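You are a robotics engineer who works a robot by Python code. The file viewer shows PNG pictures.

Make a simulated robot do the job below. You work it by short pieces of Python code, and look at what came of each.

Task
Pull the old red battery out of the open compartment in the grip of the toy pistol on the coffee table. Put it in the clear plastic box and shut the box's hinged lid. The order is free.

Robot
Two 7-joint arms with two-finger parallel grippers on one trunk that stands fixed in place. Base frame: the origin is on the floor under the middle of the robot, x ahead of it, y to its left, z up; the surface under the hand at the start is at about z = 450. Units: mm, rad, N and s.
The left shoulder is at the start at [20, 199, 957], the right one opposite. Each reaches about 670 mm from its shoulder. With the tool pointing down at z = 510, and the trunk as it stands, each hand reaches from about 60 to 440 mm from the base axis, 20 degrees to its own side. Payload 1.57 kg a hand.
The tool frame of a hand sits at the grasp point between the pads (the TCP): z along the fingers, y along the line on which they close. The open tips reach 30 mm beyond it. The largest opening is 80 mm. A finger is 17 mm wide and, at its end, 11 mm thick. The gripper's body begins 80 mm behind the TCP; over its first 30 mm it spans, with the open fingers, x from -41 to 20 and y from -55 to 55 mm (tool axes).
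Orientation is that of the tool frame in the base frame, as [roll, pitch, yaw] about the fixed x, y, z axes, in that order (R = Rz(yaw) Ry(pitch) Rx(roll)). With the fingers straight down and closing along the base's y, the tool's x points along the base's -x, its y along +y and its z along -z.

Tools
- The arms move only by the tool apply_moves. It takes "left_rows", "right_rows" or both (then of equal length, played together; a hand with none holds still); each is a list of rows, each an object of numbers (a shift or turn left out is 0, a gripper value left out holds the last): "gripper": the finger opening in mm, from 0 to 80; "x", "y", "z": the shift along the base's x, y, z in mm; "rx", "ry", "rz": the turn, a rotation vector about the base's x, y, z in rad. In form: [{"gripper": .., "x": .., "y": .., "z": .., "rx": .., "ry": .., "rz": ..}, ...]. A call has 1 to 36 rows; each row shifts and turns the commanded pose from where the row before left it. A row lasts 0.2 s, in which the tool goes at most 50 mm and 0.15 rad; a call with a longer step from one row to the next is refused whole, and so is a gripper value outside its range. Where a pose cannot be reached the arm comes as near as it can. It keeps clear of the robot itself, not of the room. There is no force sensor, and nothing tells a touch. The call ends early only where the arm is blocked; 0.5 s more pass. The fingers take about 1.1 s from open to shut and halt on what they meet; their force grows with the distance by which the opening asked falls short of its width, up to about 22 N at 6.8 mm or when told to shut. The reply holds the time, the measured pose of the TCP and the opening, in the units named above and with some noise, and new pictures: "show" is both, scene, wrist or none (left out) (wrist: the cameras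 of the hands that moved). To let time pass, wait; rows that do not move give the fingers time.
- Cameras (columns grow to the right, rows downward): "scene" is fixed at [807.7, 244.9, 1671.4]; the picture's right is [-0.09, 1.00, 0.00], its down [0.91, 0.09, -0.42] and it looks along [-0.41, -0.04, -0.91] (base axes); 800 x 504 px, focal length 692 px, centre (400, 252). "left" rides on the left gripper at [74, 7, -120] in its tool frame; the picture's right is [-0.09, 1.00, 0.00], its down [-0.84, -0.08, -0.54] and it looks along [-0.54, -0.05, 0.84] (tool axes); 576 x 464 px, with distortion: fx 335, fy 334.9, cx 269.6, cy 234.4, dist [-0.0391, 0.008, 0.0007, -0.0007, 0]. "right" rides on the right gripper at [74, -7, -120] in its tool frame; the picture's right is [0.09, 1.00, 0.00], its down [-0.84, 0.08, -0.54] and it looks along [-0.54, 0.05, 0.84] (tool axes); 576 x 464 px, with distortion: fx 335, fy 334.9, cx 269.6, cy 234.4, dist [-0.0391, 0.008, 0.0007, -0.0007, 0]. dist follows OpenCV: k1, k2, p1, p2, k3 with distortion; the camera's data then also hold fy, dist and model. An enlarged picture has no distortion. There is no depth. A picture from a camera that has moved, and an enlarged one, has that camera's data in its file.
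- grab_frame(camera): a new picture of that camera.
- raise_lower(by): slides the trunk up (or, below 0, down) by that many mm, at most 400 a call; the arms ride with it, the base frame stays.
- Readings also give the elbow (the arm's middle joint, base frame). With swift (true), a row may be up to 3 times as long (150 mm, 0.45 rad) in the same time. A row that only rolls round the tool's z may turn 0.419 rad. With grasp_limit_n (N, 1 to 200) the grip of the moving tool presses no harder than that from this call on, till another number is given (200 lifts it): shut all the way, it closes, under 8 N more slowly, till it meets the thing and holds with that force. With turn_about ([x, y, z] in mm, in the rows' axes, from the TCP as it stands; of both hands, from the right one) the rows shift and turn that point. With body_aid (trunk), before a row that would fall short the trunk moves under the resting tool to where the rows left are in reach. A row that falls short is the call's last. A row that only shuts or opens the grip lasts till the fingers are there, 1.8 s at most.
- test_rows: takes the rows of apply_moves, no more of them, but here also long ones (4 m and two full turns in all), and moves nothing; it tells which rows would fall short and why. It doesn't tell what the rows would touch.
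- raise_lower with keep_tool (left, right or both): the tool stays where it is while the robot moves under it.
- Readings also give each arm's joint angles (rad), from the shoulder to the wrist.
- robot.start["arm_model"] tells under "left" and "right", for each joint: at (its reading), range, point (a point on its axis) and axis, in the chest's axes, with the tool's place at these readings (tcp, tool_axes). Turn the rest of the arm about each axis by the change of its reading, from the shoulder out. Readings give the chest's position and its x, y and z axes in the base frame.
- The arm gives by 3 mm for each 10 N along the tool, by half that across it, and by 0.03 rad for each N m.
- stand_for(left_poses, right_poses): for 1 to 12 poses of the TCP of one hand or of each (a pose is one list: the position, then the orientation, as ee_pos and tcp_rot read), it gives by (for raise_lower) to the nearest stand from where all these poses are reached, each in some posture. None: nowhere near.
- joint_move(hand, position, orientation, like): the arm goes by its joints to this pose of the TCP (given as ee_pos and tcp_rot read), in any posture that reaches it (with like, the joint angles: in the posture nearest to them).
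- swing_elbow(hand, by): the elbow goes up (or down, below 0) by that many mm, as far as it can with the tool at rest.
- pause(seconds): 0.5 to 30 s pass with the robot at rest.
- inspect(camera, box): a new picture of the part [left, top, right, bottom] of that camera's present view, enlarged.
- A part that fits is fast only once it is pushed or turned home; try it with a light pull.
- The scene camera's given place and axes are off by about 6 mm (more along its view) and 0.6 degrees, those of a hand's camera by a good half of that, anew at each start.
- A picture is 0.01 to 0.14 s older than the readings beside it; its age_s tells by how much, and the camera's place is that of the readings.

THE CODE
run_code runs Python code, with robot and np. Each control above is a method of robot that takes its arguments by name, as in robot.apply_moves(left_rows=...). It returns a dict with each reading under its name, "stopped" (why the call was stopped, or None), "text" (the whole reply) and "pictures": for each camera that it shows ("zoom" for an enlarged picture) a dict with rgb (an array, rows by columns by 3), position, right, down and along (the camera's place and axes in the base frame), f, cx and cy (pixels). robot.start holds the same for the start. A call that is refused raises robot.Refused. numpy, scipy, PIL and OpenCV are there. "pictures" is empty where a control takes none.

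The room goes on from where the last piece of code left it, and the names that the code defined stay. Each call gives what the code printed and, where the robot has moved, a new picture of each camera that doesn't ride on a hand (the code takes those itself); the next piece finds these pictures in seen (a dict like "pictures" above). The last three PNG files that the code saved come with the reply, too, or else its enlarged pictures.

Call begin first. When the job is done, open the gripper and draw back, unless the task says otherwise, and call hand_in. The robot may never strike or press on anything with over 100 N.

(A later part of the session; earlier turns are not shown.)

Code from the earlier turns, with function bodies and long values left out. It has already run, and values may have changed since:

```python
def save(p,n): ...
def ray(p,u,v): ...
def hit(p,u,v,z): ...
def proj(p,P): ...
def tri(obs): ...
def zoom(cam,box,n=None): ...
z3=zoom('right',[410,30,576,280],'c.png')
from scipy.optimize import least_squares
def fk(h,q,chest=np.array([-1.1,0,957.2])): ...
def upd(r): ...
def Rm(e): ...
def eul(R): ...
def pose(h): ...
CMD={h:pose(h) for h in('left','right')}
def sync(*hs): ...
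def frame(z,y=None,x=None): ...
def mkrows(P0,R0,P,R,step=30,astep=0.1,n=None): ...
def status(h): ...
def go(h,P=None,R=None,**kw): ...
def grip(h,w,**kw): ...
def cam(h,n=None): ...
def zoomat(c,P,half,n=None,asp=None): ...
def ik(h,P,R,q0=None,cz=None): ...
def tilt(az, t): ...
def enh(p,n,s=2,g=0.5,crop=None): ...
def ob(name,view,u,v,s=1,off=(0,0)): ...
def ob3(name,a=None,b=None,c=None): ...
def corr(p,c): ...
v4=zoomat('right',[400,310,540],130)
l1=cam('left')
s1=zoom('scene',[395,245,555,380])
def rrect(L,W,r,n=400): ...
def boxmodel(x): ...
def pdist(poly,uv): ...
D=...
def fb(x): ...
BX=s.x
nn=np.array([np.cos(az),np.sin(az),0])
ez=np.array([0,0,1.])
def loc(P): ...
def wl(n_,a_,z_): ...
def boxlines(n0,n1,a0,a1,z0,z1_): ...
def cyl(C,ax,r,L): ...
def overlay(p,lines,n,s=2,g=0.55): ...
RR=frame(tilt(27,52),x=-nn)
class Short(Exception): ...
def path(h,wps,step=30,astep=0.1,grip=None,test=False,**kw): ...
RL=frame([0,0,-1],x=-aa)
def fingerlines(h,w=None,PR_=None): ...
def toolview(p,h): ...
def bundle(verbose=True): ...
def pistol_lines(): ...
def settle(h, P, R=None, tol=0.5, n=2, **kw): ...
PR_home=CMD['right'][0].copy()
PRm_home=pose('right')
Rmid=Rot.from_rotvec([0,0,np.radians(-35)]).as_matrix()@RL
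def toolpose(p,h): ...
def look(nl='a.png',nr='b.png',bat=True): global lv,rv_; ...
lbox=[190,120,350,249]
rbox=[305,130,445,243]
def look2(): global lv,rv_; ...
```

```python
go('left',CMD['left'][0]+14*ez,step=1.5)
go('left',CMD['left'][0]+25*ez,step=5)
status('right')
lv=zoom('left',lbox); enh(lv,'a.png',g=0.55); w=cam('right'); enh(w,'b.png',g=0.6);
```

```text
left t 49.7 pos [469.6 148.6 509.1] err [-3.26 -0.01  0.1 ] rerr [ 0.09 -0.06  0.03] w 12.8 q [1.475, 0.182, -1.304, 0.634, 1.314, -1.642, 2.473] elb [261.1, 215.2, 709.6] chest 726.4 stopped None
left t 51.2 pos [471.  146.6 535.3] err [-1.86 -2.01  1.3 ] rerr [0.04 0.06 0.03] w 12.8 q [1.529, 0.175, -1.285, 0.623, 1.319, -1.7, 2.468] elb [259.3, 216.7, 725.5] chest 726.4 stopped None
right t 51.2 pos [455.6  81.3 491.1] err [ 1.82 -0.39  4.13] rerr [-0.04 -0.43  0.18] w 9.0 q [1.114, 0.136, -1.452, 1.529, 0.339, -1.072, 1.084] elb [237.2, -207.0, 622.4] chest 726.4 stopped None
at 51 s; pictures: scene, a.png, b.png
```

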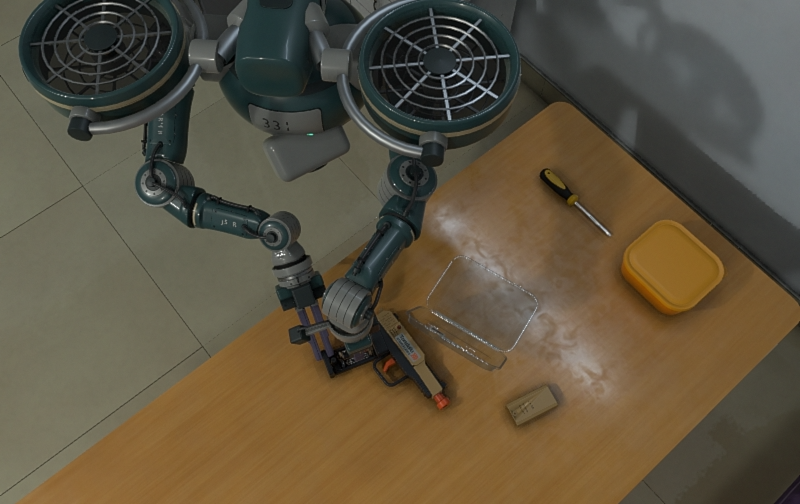

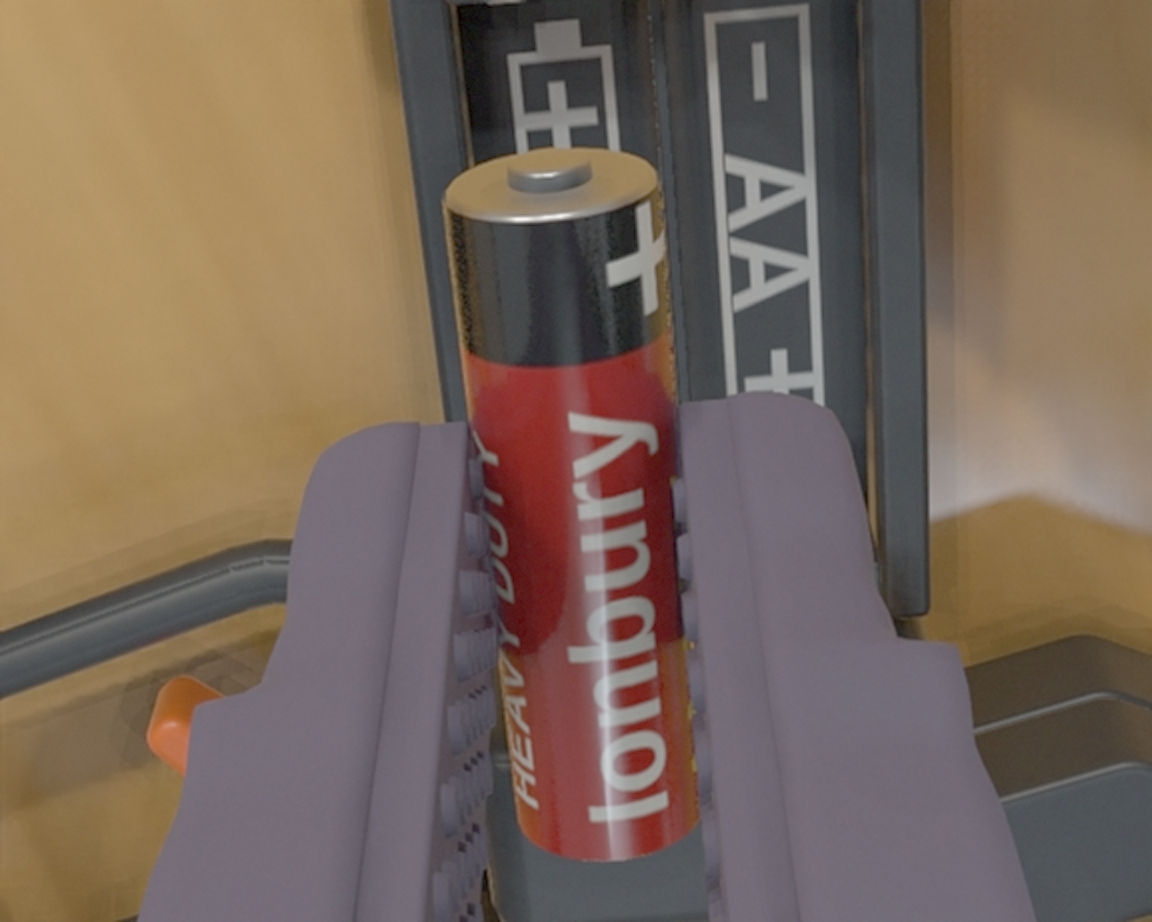

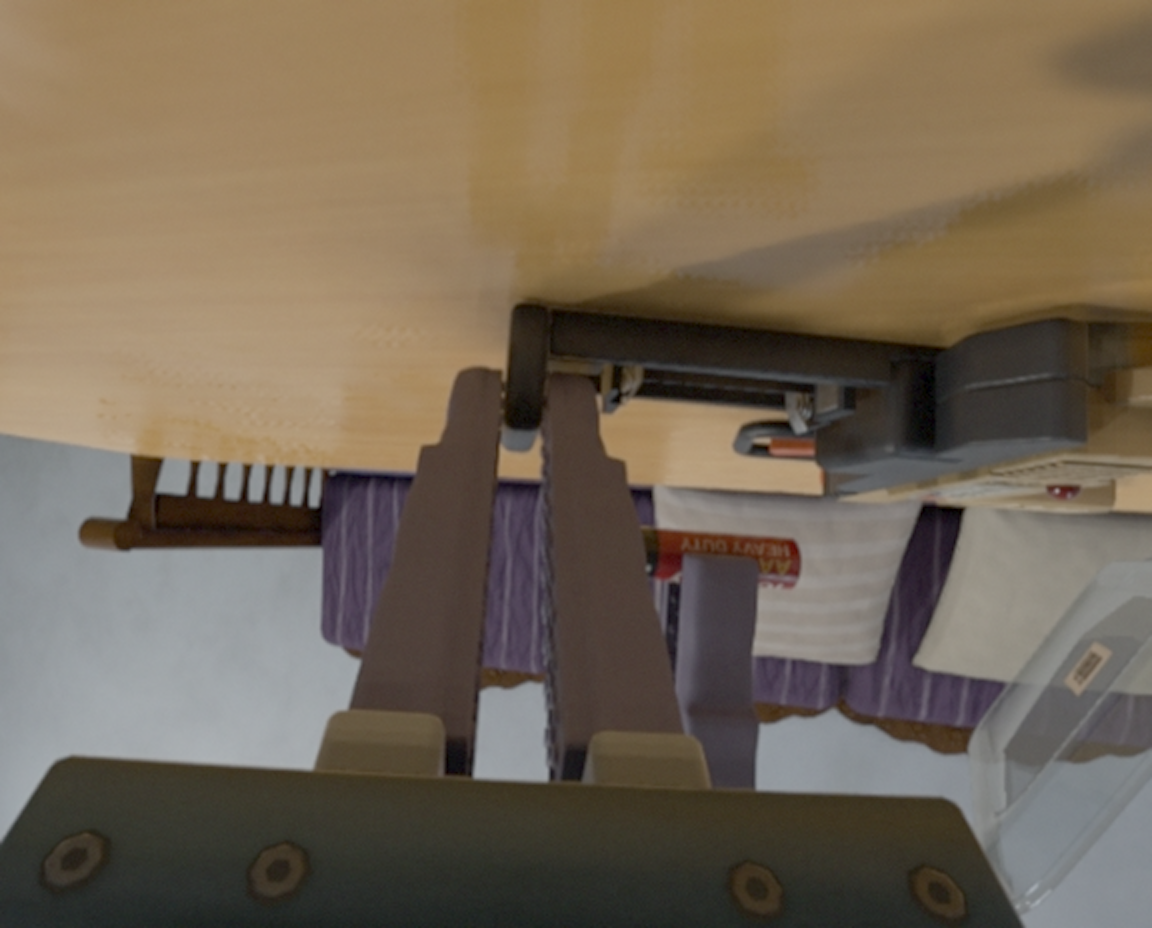

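```python
D=[(corr(p_,c_),)+d_[1:] for (p_,c_),d_ in zip([(s1,'scene'),(l1,'left'),(v4,'right'),(z3,'right')],D)]
s=least_squares(fb,BX,x_scale=[1,1,.01,1,1,1,1,.01,1],loss='soft_l1')
BX=s.x; print(BX,np.degrees(BX[[2,7]])); print(s.fun)
rim,lid,Hh,bu,bf,bd=boxmodel(BX); print(Hh,bu,bf,bd,lid[[0,11,12,23]])
RB=frame([0,0,-1],x=[-1,0.1,0])
Rm2=frame([0,0,-1],x=[-1,-0.5,0])
wps=[([420,150,550],RL),([360,160,552],Rmid),([325,180,552],Rm2),([310,250,555],RB),([335,345,555],RB)]
r=path('left',wps,test=True,step=45,astep=0.14)
```

```text
[356.36 362.23   1.1  178.94 124.57  20.39 495.9    2.1    1.5 ] [ 62.8  120.27]
[1.66 0.43 0.1  1.53 2.11 1.89 3.95 0.29 0.24 0.01 0.27 1.37 0.08 0.17
 0.19 0.76 0.39 1.01 2.08 1.46 3.61 2.26 2.23 0.9  0.32 0.78 0.25 1.32
 0.24 0.05 1.7  0.25 1.2  1.58 2.05 0.09 0.22 1.71 1.45 0.05 0.79 0.82
 1.08 0.88 0.2  0.09 1.13 5.04 5.27 0.09 0.06 0.58 5.98 1.52 0.46 2.43
 4.14 4.42 0.55 1.39 0.7  6.8  2.74]
[413.1  333.08 495.9 ] [0.46 0.89 0.  ] [-0.89  0.46  0.  ] [ 0.45 -0.23  0.86] [[501.37 388.32 587.17]
 [501.19 365.48 604.79]
 [438.04 242.59 604.79]
 [419.58 229.15 587.17]]
22 rows: every row is in reach
at 51 s; pictures: scene
```

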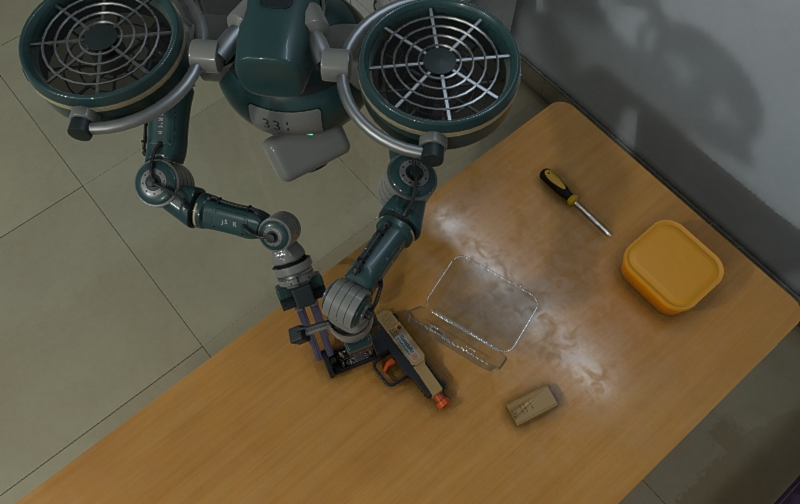

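```python
path('left',wps,step=22,astep=0.09); status('right')
l5=cam('left'); rim,lid,*_=boxmodel(BX)
BL=list(zip(rim[:-1],rim[1:]))+list(zip(lid[:-1],lid[1:]))
overlay(corr(l5,'left'),BL,'a.png',g=0.7)
w=cam('right'); overlay(corr(w,'right'),BL,'b.png',g=0.7)
```

```text
left t 58.3 pos [332.4 344.6 555.4] err [-2.6 -0.4  0.4] rerr [ 0.08 -0.07 -0.22] w 12.8 q [1.365, 1.218, -1.161, 1.688, 1.522, -1.794, 0.347] elb [122.9, 414.1, 716.5] chest 728.5 stopped None
right t 58.3 pos [455.7  81.3 491.1] err [ 1.92 -0.39  4.13] rerr [-0.07 -0.52  0.09] w 9.0 q [1.11, 0.136, -1.454, 1.525, 0.333, -1.066, 1.084] elb [236.7, -207.5, 623.1] chest 728.5 stopped None
at 58 s; pictures: scene, a.png, b.png
```

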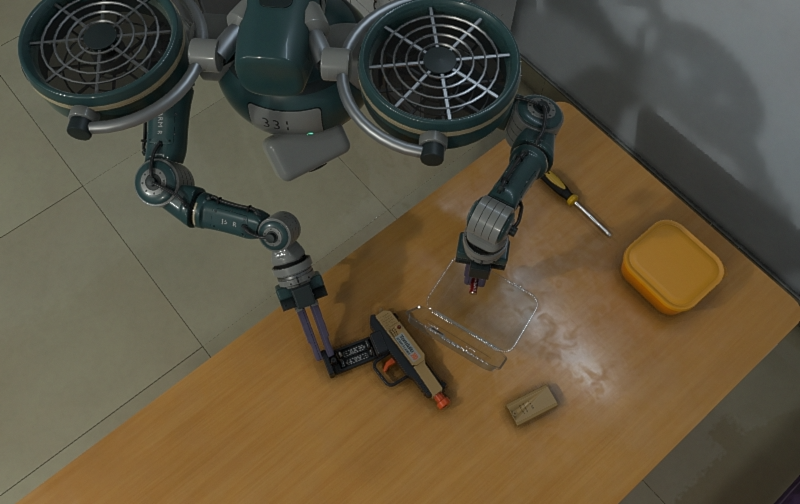

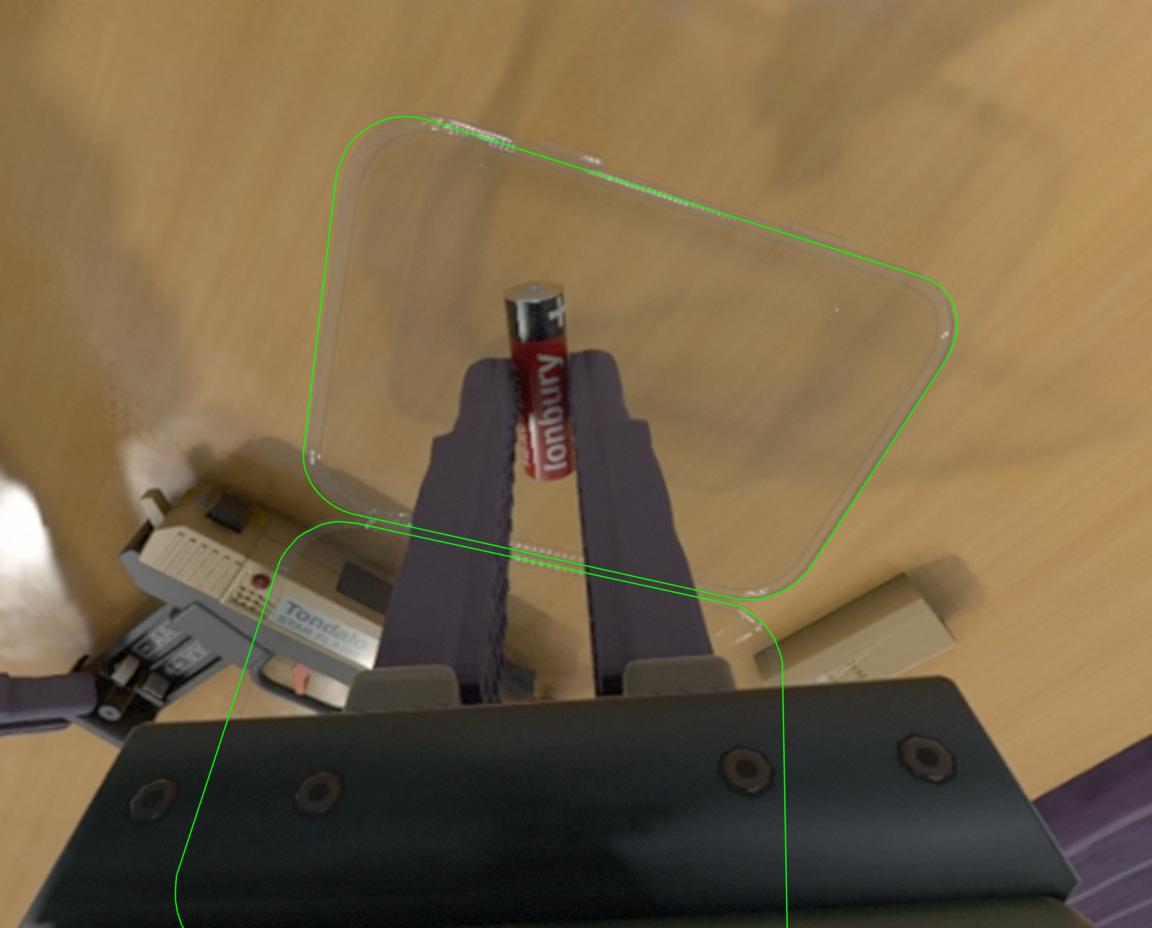

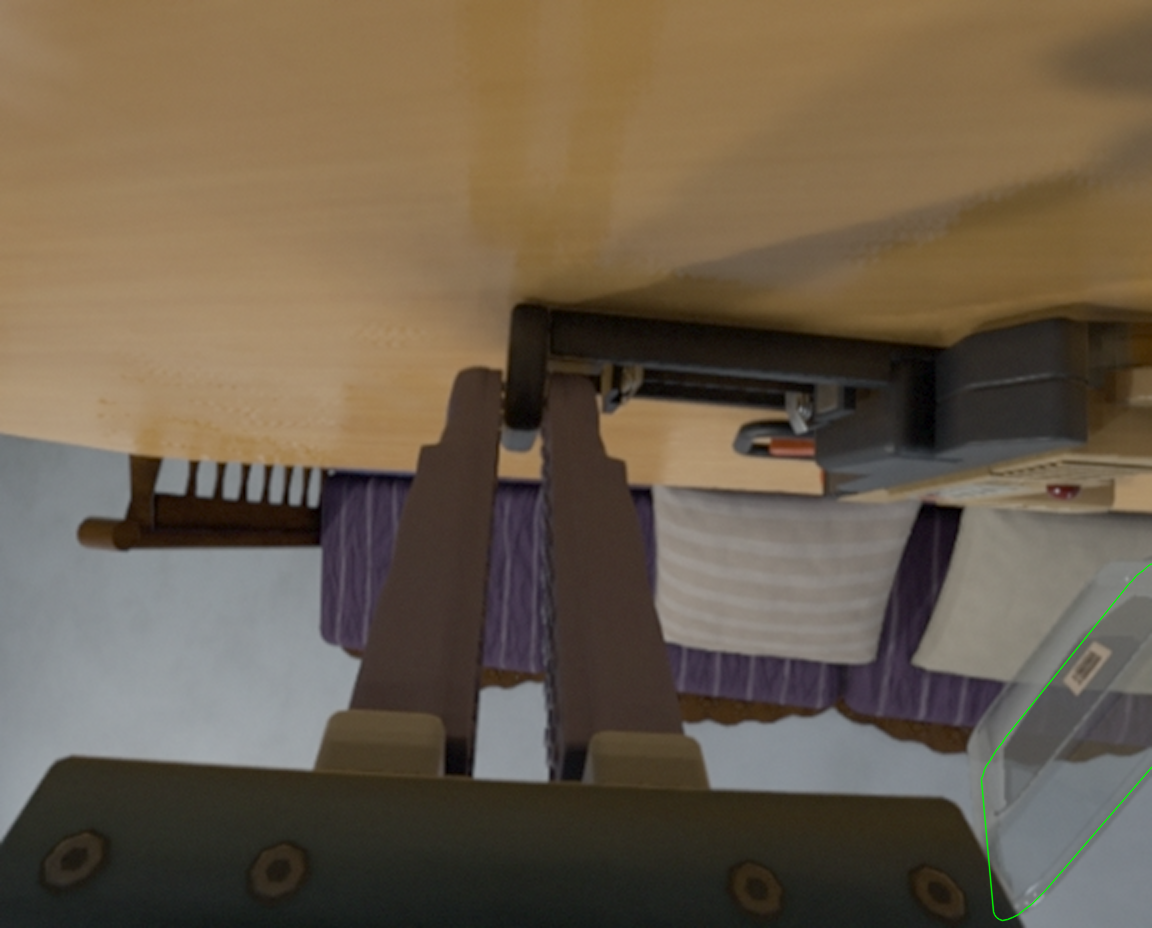

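```python
path('left',[([350,362,545],None),([350,362,497],None)],step=12)
go('left',[350,362,490],step=2)
lv=zoom('left',[170,100,370,261]); enh(lv,'a.png',g=0.6)
for z in(488,486.5):
    go('left',[350,362,z])
lv=zoom('left',[170,100,370,261]); enh(lv,'b.png',g=0.6);
```

```text
left t 60.2 pos [346.1 362.6 497.2] err [-3.9  0.6  0.2] rerr [ 0.15 -0.01 -0.11] w 12.8 q [1.283, 1.189, -1.269, 1.552, 1.461, -1.602, 0.243] elb [128.4, 409.4, 702.1] chest 728.2 stopped None
left t 61.3 pos [347.2 359.8 491.7] err [-2.8 -2.2  1.7] rerr [ 0.15 -0.01 -0.11] w 12.8 q [1.267, 1.183, -1.274, 1.548, 1.454, -1.583, 0.244] elb [128.7, 410.9, 703.8] chest 728.2 stopped None
left t 62.0 pos [347.6 360.  489.9] err [-2.4 -2.   1.9] rerr [ 0.15 -0.01 -0.11] w 12.8 q [1.262, 1.182, -1.276, 1.546, 1.452, -1.578, 0.246] elb [132.2, 410.3, 702.5] chest 728.2 stopped None
left t 62.7 pos [348.4 361.1 488.8] err [-1.6 -0.9  2.3] rerr [ 0.15 -0.01 -0.11] w 12.8 q [1.258, 1.182, -1.276, 1.548, 1.45, -1.573, 0.246] elb [129.8, 411.0, 701.2] chest 728.2 stopped None
at 63 s; pictures: scene, a.png, b.png
```

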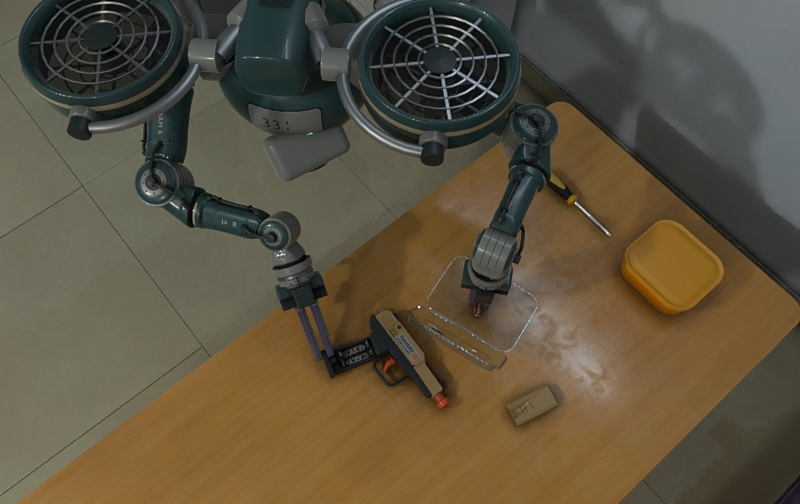

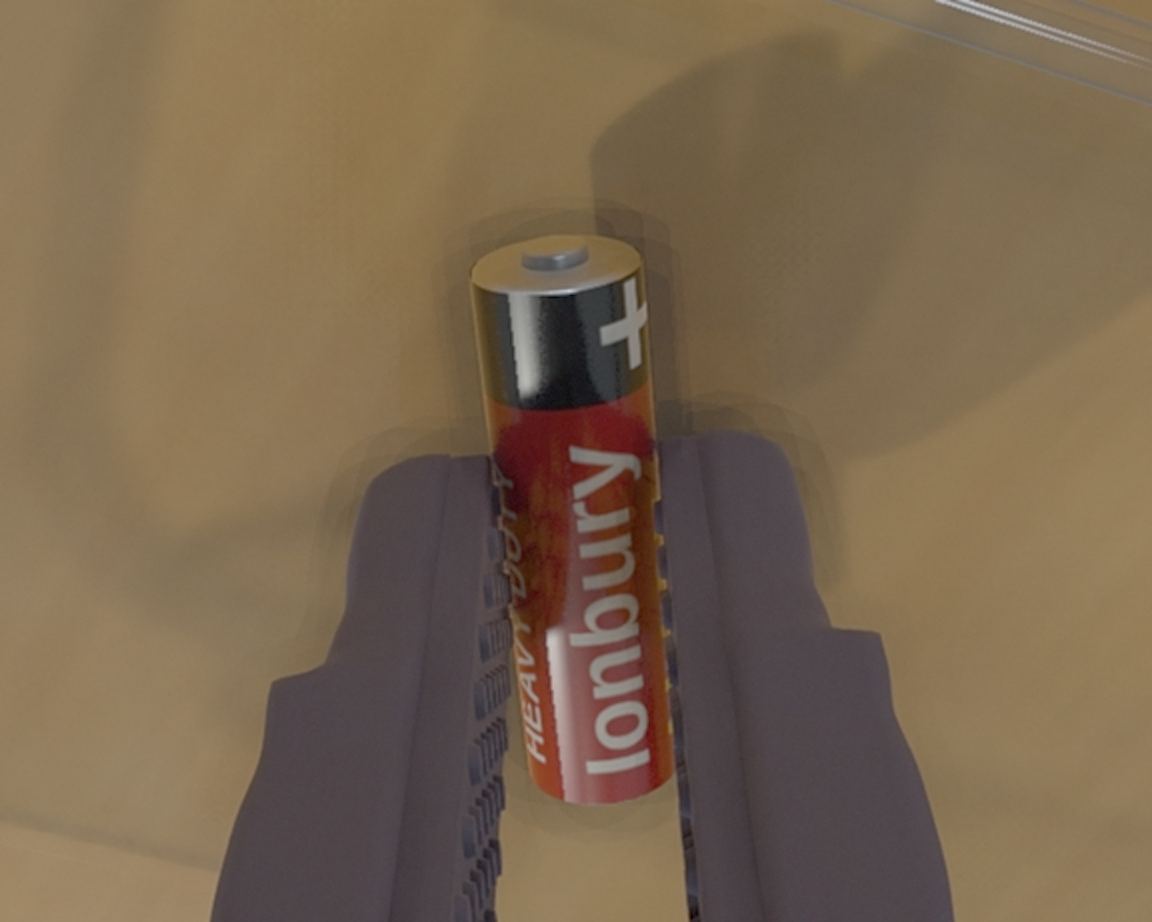

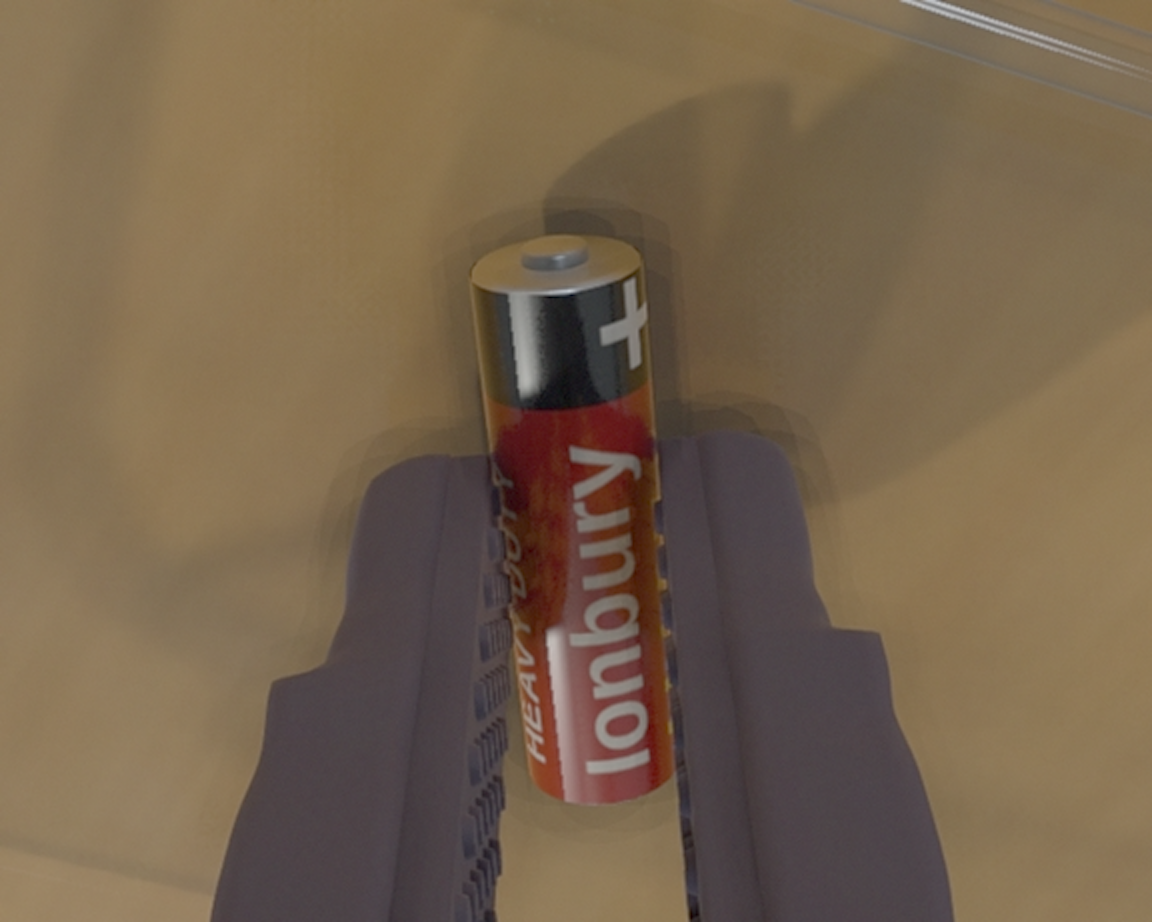

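```python
lv0=lv
go('left',[350,362,485]); upd(robot.pause(seconds=0.5)); status('left')
lv=zoom('left',[170,100,370,261]); enh(lv,'a.png',g=0.6);
```

```text
left t 63.0 pos [348.6 361.2 488.8] err [-1.4 -0.8  3.8] rerr [ 0.03 -0.   -0.11] w 12.8 q [1.258, 1.18, -1.276, 1.545, 1.45, -1.574, 0.246] elb [129.8, 411.0, 701.2] chest 728.3 stopped None
left t 63.5 pos [348.6 361.2 488.7] err [-1.4 -0.8  3.7] rerr [ 0.03 -0.   -0.11] w 12.8 q [1.258, 1.18, -1.276, 1.545, 1.452, -1.574, 0.246] elb [129.8, 411.0, 701.2] chest 728.2 stopped None
at 64 s; pictures: scene, a.png
```

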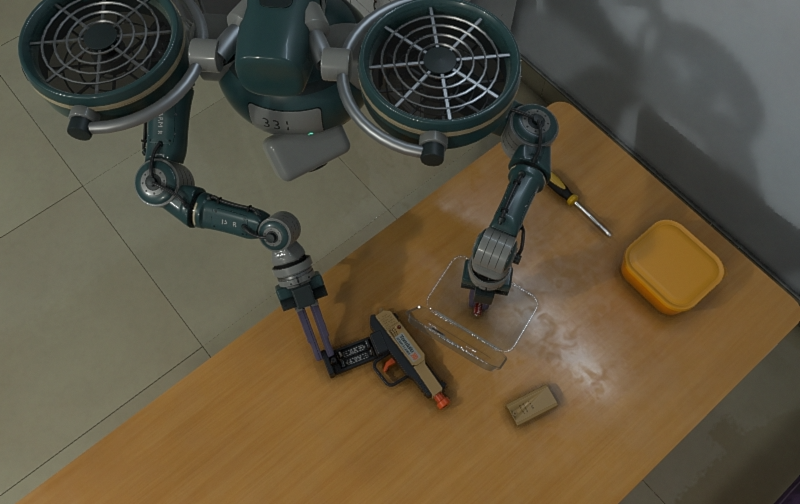

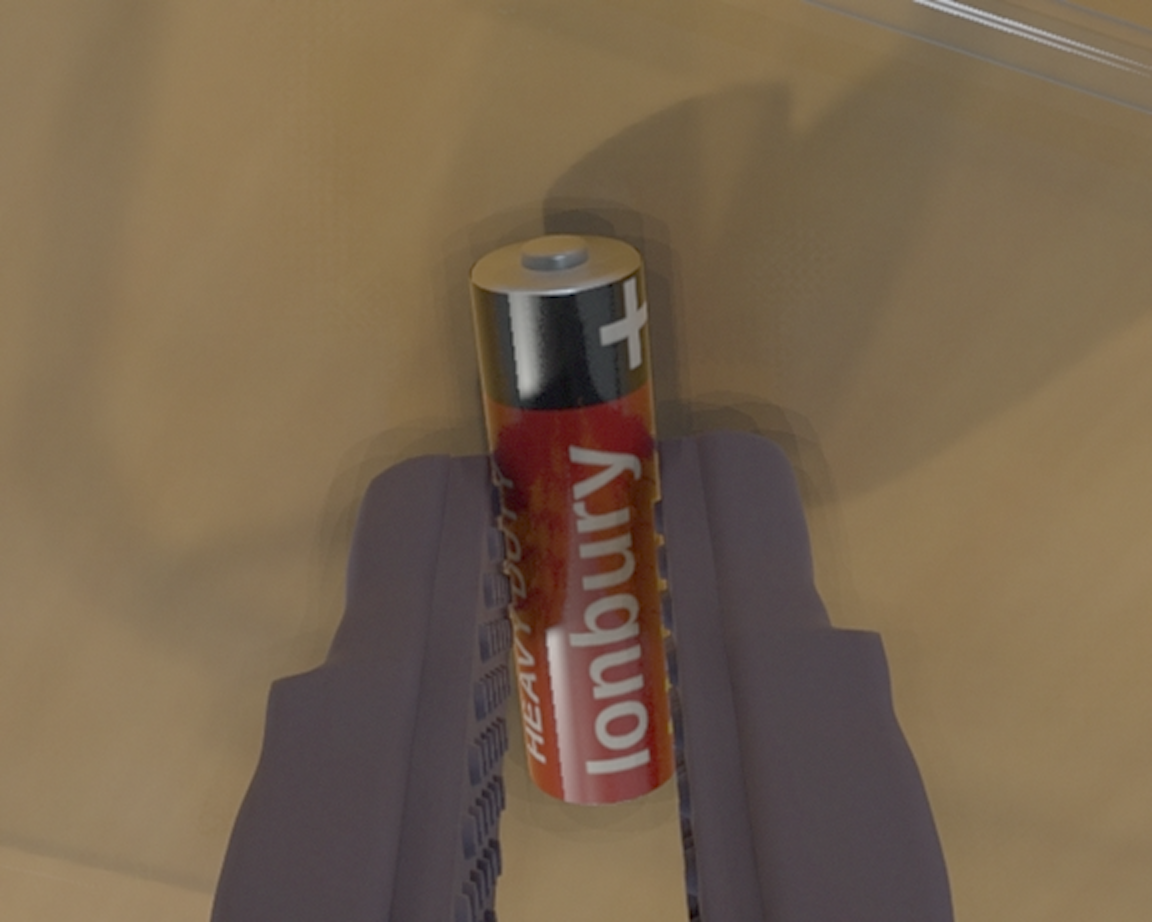

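```python
go('left',[350,362,486.5])
grip('left',24); upd(robot.pause(seconds=0.5))
go('left',[350,362,505],step=6); go('left',[340,355,556],step=15)
enh(cam('left'),'a.png',g=0.7)
go('right',PR_home+[-88,2,1],step=2)
go('right',PR_home+[0,0,1],step=6)
go('right',PR_home+[0,0,-0.5])
print(pose('right')[0]-PRm_home[0])
```

```text
left t 64.0 pos [348.4 361.3 487.1] err [-1.6 -0.7  0.6] rerr [ 0.03 -0.   -0.11] w 12.8 q [1.258, 1.18, -1.274, 1.539, 1.452, -1.574, 0.241] elb [129.8, 411.0, 701.2] chest 728.1 stopped None
left t 64.7 pos [348.  360.4 486.3] err [-2.  -1.6 -0.2] rerr [ 0.03 -0.   -0.11] w 23.8 q [1.257, 1.176, -1.276, 1.536, 1.45, -1.571, 0.239] elb [130.5, 407.4, 699.3] chest 728.1 stopped None
left t 66.4 pos [348.8 361.3 506.7] err [-1.2 -0.7  1.7] rerr [ 0.03 -0.   -0.11] w 23.8 q [1.295, 1.183, -1.253, 1.55, 1.464, -1.63, 0.246] elb [131.2, 409.1, 706.4] chest 728.2 stopped None
left t 67.7 pos [339.1 352.5 556.5] err [-0.9 -2.5  0.5] rerr [ 0.03 -0.   -0.11] w 23.8 q [1.398, 1.199, -1.187, 1.618, 1.515, -1.798, 0.3] elb [132.8, 412.0, 716.1] chest 728.2 stopped None
right t 68.9 pos [455.4  79.6 492.1] err [ 1.62 -2.09  2.13] rerr [-0.54 -0.31  0.03] w 9.0 q [1.121, 0.133, -1.45, 1.525, 0.347, -1.08, 1.075] elb [239.8, -203.2, 623.1] chest 728.2 stopped None
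right t 73.0 pos [542.8  77.3 491.5] err [ 1.02 -2.39  1.53] rerr [ 0.17 -0.39  0.05] w 9.0 q [1.22, -0.063, -1.421, 0.874, 0.618, -0.7, 0.752] elb [243.2, -158.5, 649.3] chest 728.4 stopped None
right t 73.3 pos [542.7  77.3 490.5] err [ 0.92 -2.39  2.03] rerr [ 0.16 -0.27  0.28] w 9.0 q [1.218, -0.066, -1.421, 0.86, 0.625, -0.689, 0.742] elb [244.0, -158.7, 651.2] chest 728.4 stopped None
[0.  0.2 0.5]
at 73 s; pictures: scene, a.png
```

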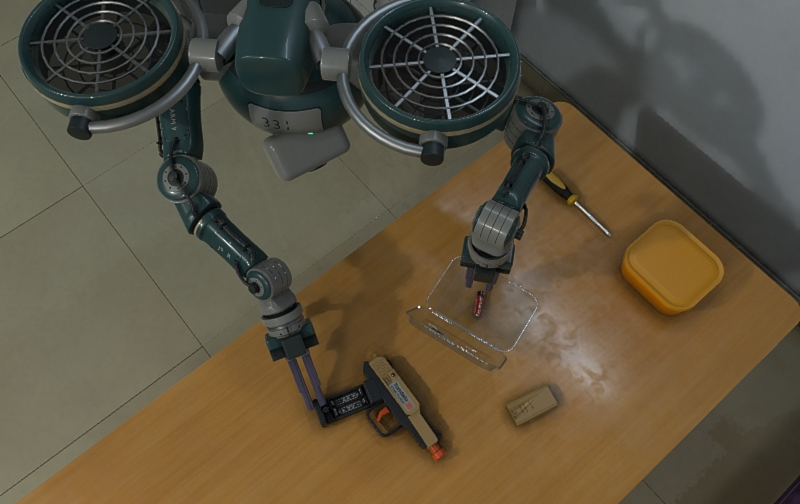

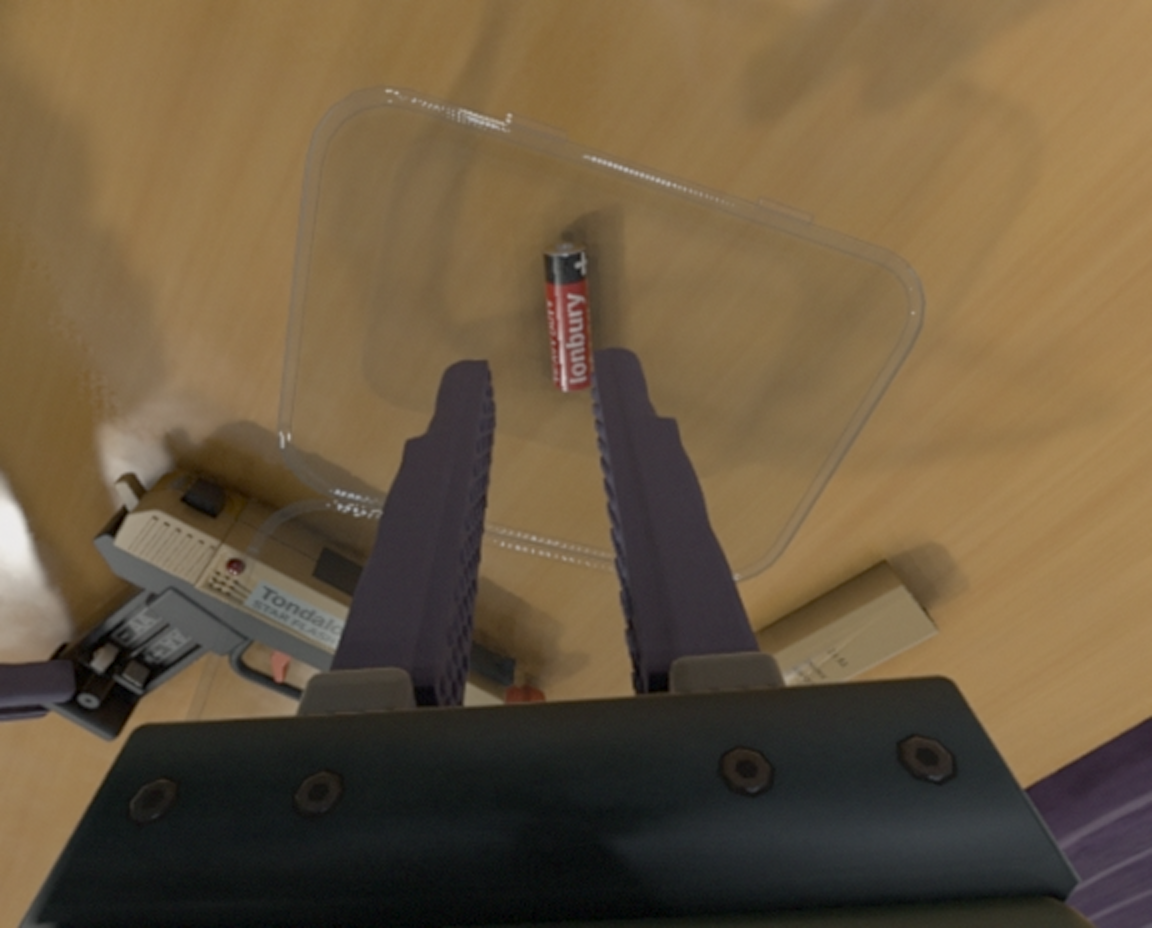

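```python
grip('right',19)
go('right',CMD['right'][0]-25*RR[:,2]+5*ez,step=7)
go('right',[450,30,570],step=25)
RP=frame([0,0,-1],x=[np.cos(np.radians(125)),np.sin(np.radians(125)),0])
r=path('left',[([310,420,556],None),([280,495,552],RP)],test=True)
if 'every row' in r['text']: path('left',[([310,420,556],None),([280,495,552],RP)])
def lidpose(deg,u=-65,rad=92,off=8):
    t=np.radians(deg); d=bf*np.cos(t)+ez*np.sin(t); no=-bf*np.sin(t)+ez*np.cos(t)
    R=frame(bu,x=-d); tip=Hh+rad*d+off*no+u*bu
    return tip-30*bu,R
path('right',[lidpose(120,-135),lidpose(120)]+[lidpose(d) for d in (105,90,75,60,45,30)]+[lidpose(30,-110)],test=True,step=50,astep=0.15)
for d in (120,90,60,30): print(d,ik('right',*lidpose(d)))
```

```text
right t 74.3 pos [543.   77.5 488.4] err [ 1.22 -2.19 -0.07] rerr [-0.36 -0.34  0.21] w 19.1 q [1.218, -0.072, -1.424, 0.855, 0.621, -0.693, 0.74] elb [243.7, -156.0, 649.5] chest 728.4 stopped None
right t 75.7 pos [527.   68.4 509.5] err [ 2.77 -2.35  0.64] rerr [-0.3  -0.38  0.14] w 19.1 q [1.23, 0.051, -1.407, 1.129, 0.574, -0.838, 0.829] elb [248.5, -184.6, 652.2] chest 728.4 stopped None
right t 77.1 pos [453.3  27.4 572.9] err [ 3.3 -2.6  2.9] rerr [-0.27 -0.3   0.23] w 19.1 q [1.285, 0.358, -1.354, 1.824, 0.581, -1.215, 1.014] elb [246.1, -258.4, 664.1] chest 728.1 stopped None
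12 rows: every row is in reach
left t 80.0 pos [278.8 494.  553.4] err [-1.2 -1.   1.4] rerr [-0.1   0.04 -0.04] w 23.8 q [1.316, 1.477, -1.138, 1.332, 1.506, -1.74, -1.119] elb [67.9, 433.6, 728.1] chest 728.1 stopped None
22 rows: every row is in reach
120 (array([ 0.87, -0.09, -1.22,  1.16,  0.42, -0.04,  0.87]), np.float64(0.0017326557092118527), array([[  19.7 , -137.7 ,  728.1 ],
       [  19.7 , -198.8 ,  728.1 ],
       [  74.29, -192.28,  682.01],
       [ 205.75, -152.32,  582.69],
       [ 253.82,  -96.73,  566.42],
       [ 320.73,   37.63,  571.57],
       [ 345.93,   86.52,  571.62]]))
90 (array([ 0.8 , -0.12, -1.22,  1.35, -0.04, -0.22,  0.74]), np.float64(0.0018520880104676606), array([[  19.7 , -137.7 ,  728.1 ],
       [  19.7 , -198.8 ,  728.1 ],
       [  70.86, -190.37,  678.52],
       [ 194.44, -146.03,  571.26],
       [ 233.78,  -82.35,  563.32],
       [ 280.77,   58.16,  587.88],
       [ 305.95,  107.06,  587.95]]))
60 (array([ 0.88, -0.14, -1.47,  1.41, -0.55, -0.4 ,  0.87]), np.float64(0.0026579811198707355), array([[  19.7 , -137.7 ,  728.1 ],
       [  19.7 , -198.8 ,  728.1 ],
       [  74.48, -188.8 ,  682.87],
       [ 201.23, -139.43,  581.68],
       [ 226.79,  -69.69,  569.44],
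       [ 238.93,   79.66,  579.54],
       [ 264.06,  128.59,  579.62]]))
30 (array([ 1.18, -0.28, -1.98,  1.35, -0.74, -0.74,  1.06]), np.float64(0.0021831005039767227), array([[  19.7 , -137.7 ,  728.1 ],
       [  19.7 , -198.8 ,  728.1 ],
       [  83.33, -178.82,  701.66],
       [ 221.58, -108.89,  632.83],
       [ 233.64,  -41.92,  600.64],
       [ 206.4 ,   96.38,  548.8 ],
       [ 231.49,  145.33,  548.85]]))
at 80 s; pictures: scene
```

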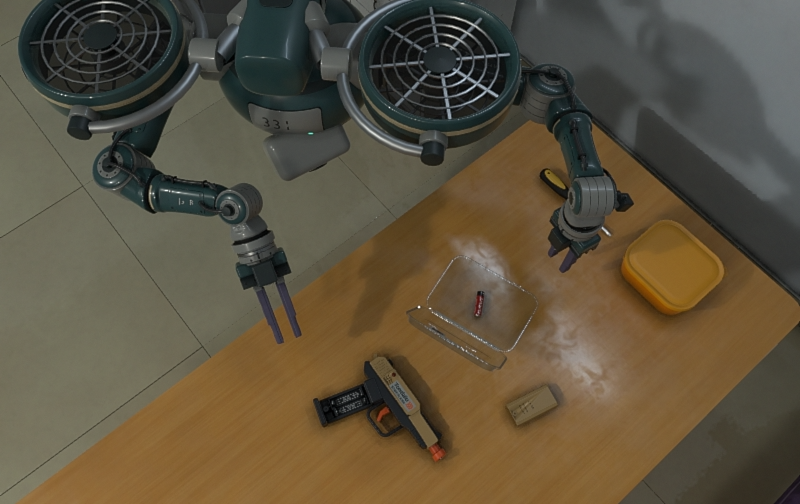

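```python
def lidpose(deg,u=-65,rad=92,off=8):
    t=np.radians(deg); d=bf*np.cos(t)+ez*np.sin(t); no=-bf*np.sin(t)+ez*np.cos(t)
    k=np.radians(np.interp(deg,[30,120],[6,18]))
    z=bu*np.cos(k)-d*np.sin(k)
    R=frame(z,x=-d); tip=Hh+rad*d+off*no+u*bu
    return tip-30*z,R
r=path('right',[lidpose(120,-135),lidpose(120)]+[lidpose(d) for d in (105,90,75,60,45,30)]+[lidpose(30,-110)],test=True,step=50,astep=0.15)
if 'every row' in r['text']:
    go('right',*lidpose(120,-125),grip=50,step=20)
    rim,lid,*_=boxmodel(BX); BL=list(zip(rim[:-1],rim[1:]))+list(zip(lid[:-1],lid[1:]))
    w=cam('right'); overlay(corr(w,'right'),BL,'a.png',g=0.7)
    l6=cam('left'); overlay(corr(l6,'left'),BL,'b.png',g=0.7)
    sc=zoom('scene',[350,230,570,390]); enh(sc,'c.png',s=1.5,g=0.7)
```

```text
21 rows: right hand would fall short: row 15, 18, 19, 20, 21 (row 15: the arm would meet the robot's body; short by 7.0 mm and 0.07 rad; the last pose is in reach with the trunk moved by 50.0 mm; with body_aid the robot looks for a place from which the rows are in reach)
at 80 s; pictures: scene
```

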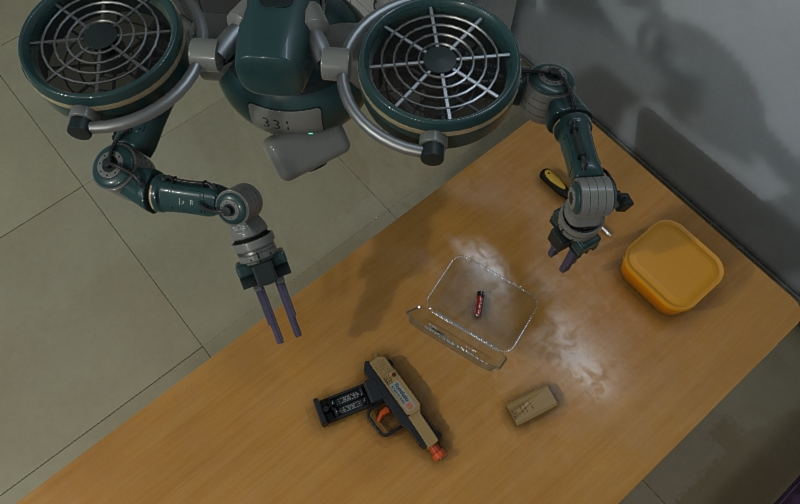

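```python
r=upd(robot.raise_lower(by=35)); print(r['stopped']); sync(); status('left'); status('right')
def lidpose(deg,u=-65,rad=92,off=8):
    t=np.radians(deg); d=bf*np.cos(t)+ez*np.sin(t); no=-bf*np.sin(t)+ez*np.cos(t)
    k=np.radians(np.interp(deg,[30,75,120],[-5,3,14]))
    z=bu*np.cos(k)-d*np.sin(k)
    R=frame(z,x=-d); tip=Hh+rad*d+off*no+u*bu
    return tip-30*z,R
r=path('right',[lidpose(120,-135),lidpose(120)]+[lidpose(d) for d in (105,90,75,60,45,30,20)]+[lidpose(20,-110)],test=True,step=50,astep=0.15)
if 'every row' in r['text']:
    go('right',*lidpose(120,-125),grip=50,step=20)
    rim,lid,*_=boxmodel(BX); BL=list(zip(rim[:-1],rim[1:]))+list(zip(lid[:-1],lid[1:]))
    w=cam('right'); overlay(corr(w,'right'),BL,'a.png',g=0.7)
    l6=cam('left'); overlay(corr(l6,'left'),BL,'b.png',g=0.7)
    sc=zoom('scene',[350,230,570,390]); enh(sc,'c.png',s=1.5,g=0.7)
```

```text
None
left t 81.0 pos [277.3 493.8 587. ] err [0. 0. 0.] rerr [0. 0. 0.] w 23.8 q [1.44, 1.482, -1.276, 1.335, 1.52, -1.731, -1.114] elb [67.5, 438.8, 763.5] chest 762.6 stopped None
right t 81.0 pos [452.6  29.  607.1] err [0. 0. 0.] rerr [0. 0. 0.] w 19.1 q [1.306, 0.36, -1.375, 1.82, 0.593, -1.206, 1.028] elb [245.3, -257.4, 709.4] chest 762.6 stopped None
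23 rows: every row is in reach
right t 83.3 pos [392.6 168.7 578. ] err [-0.36 -1.46  0.14] rerr [ 0.14 -0.01 -0.09] w 50.0 q [1.077, 0.215, -1.494, 1.468, 0.826, -0.131, 0.81] elb [230.6, -223.7, 649.7] chest 762.6 stopped None
at 83 s; pictures: scene, a.png, b.png, c.png
```

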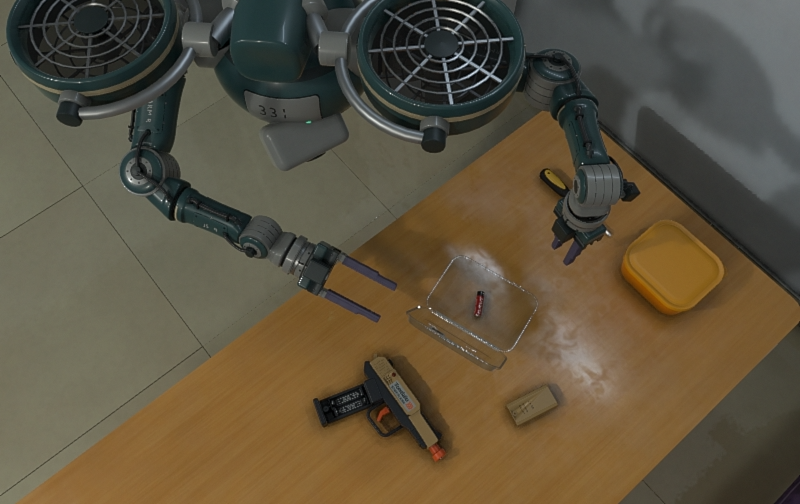

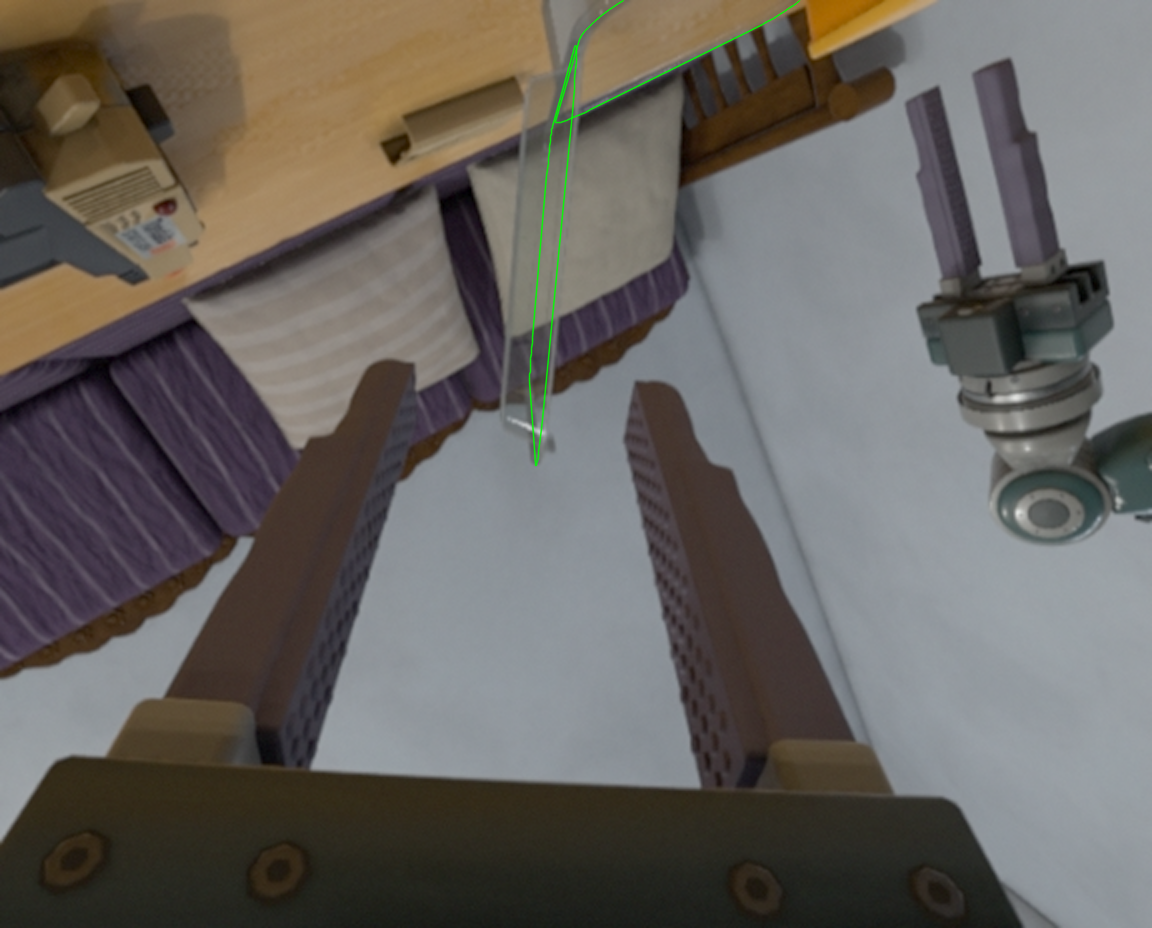

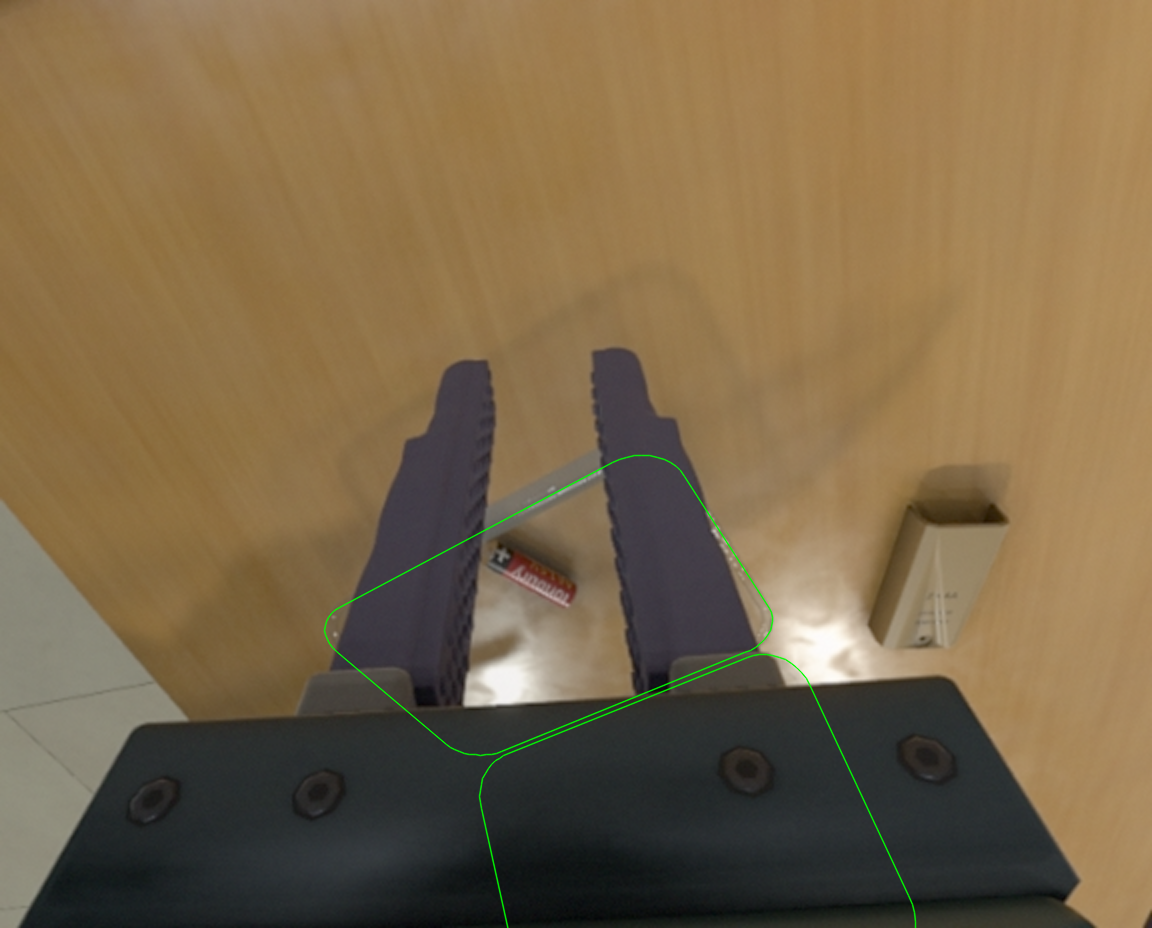

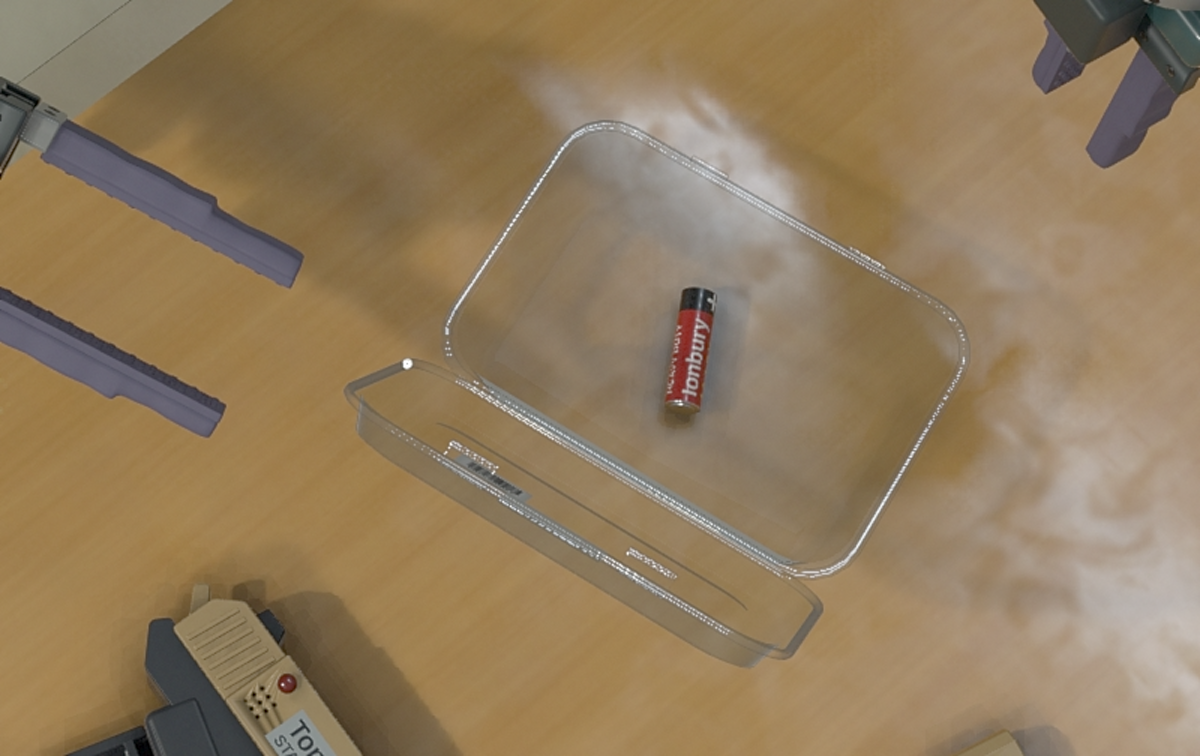

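```python
go('right',*lidpose(120,-63,off=6),step=12)
grip('right',32)
path('right',[lidpose(d,-63,off=6) for d in np.arange(118,97,-2.5)])
def lidlook(deg):
    x=BX.copy(); x[7]=np.radians(deg); rim,lid,*_=boxmodel(x); BL=list(zip(rim[:-1],rim[1:]))+list(zip(lid[:-1],lid[1:]))
    w=cam('right'); overlay(corr(w,'right'),BL,'a.png',g=0.7,s=1.5)
    sc=zoom('scene',[350,220,570,380]); overlay(corr(sc,'scene'),BL,'c.png',s=1.5,g=0.7)
lidlook(104)
```

```text
right t 85.1 pos [418.9 225.4 578.7] err [-0.86 -0.7  -0.16] rerr [ 0.11 -0.01 -0.03] w 50.0 q [1.281, -0.087, -1.768, 1.042, 0.993, 0.086, 0.935] elb [244.5, -152.0, 689.1] chest 762.6 stopped None
right t 86.0 pos [418.9 225.3 578.7] err [-0.86 -0.8  -0.16] rerr [ 0.11 -0.01 -0.03] w 32.2 q [1.281, -0.086, -1.768, 1.044, 0.993, 0.086, 0.935] elb [244.4, -156.4, 688.1] chest 762.6 stopped None
right t 88.2 pos [389.5 241.6 591.1] err [ 1.53 -0.21  0.48] rerr [ 0.09  0.33 -0.16] w 32.2 q [0.871, -0.113, -1.257, 1.276, 0.365, -0.281, 0.571] elb [206.0, -148.3, 618.0] chest 762.6 stopped None
at 88 s; pictures: scene, a.png, c.png
```

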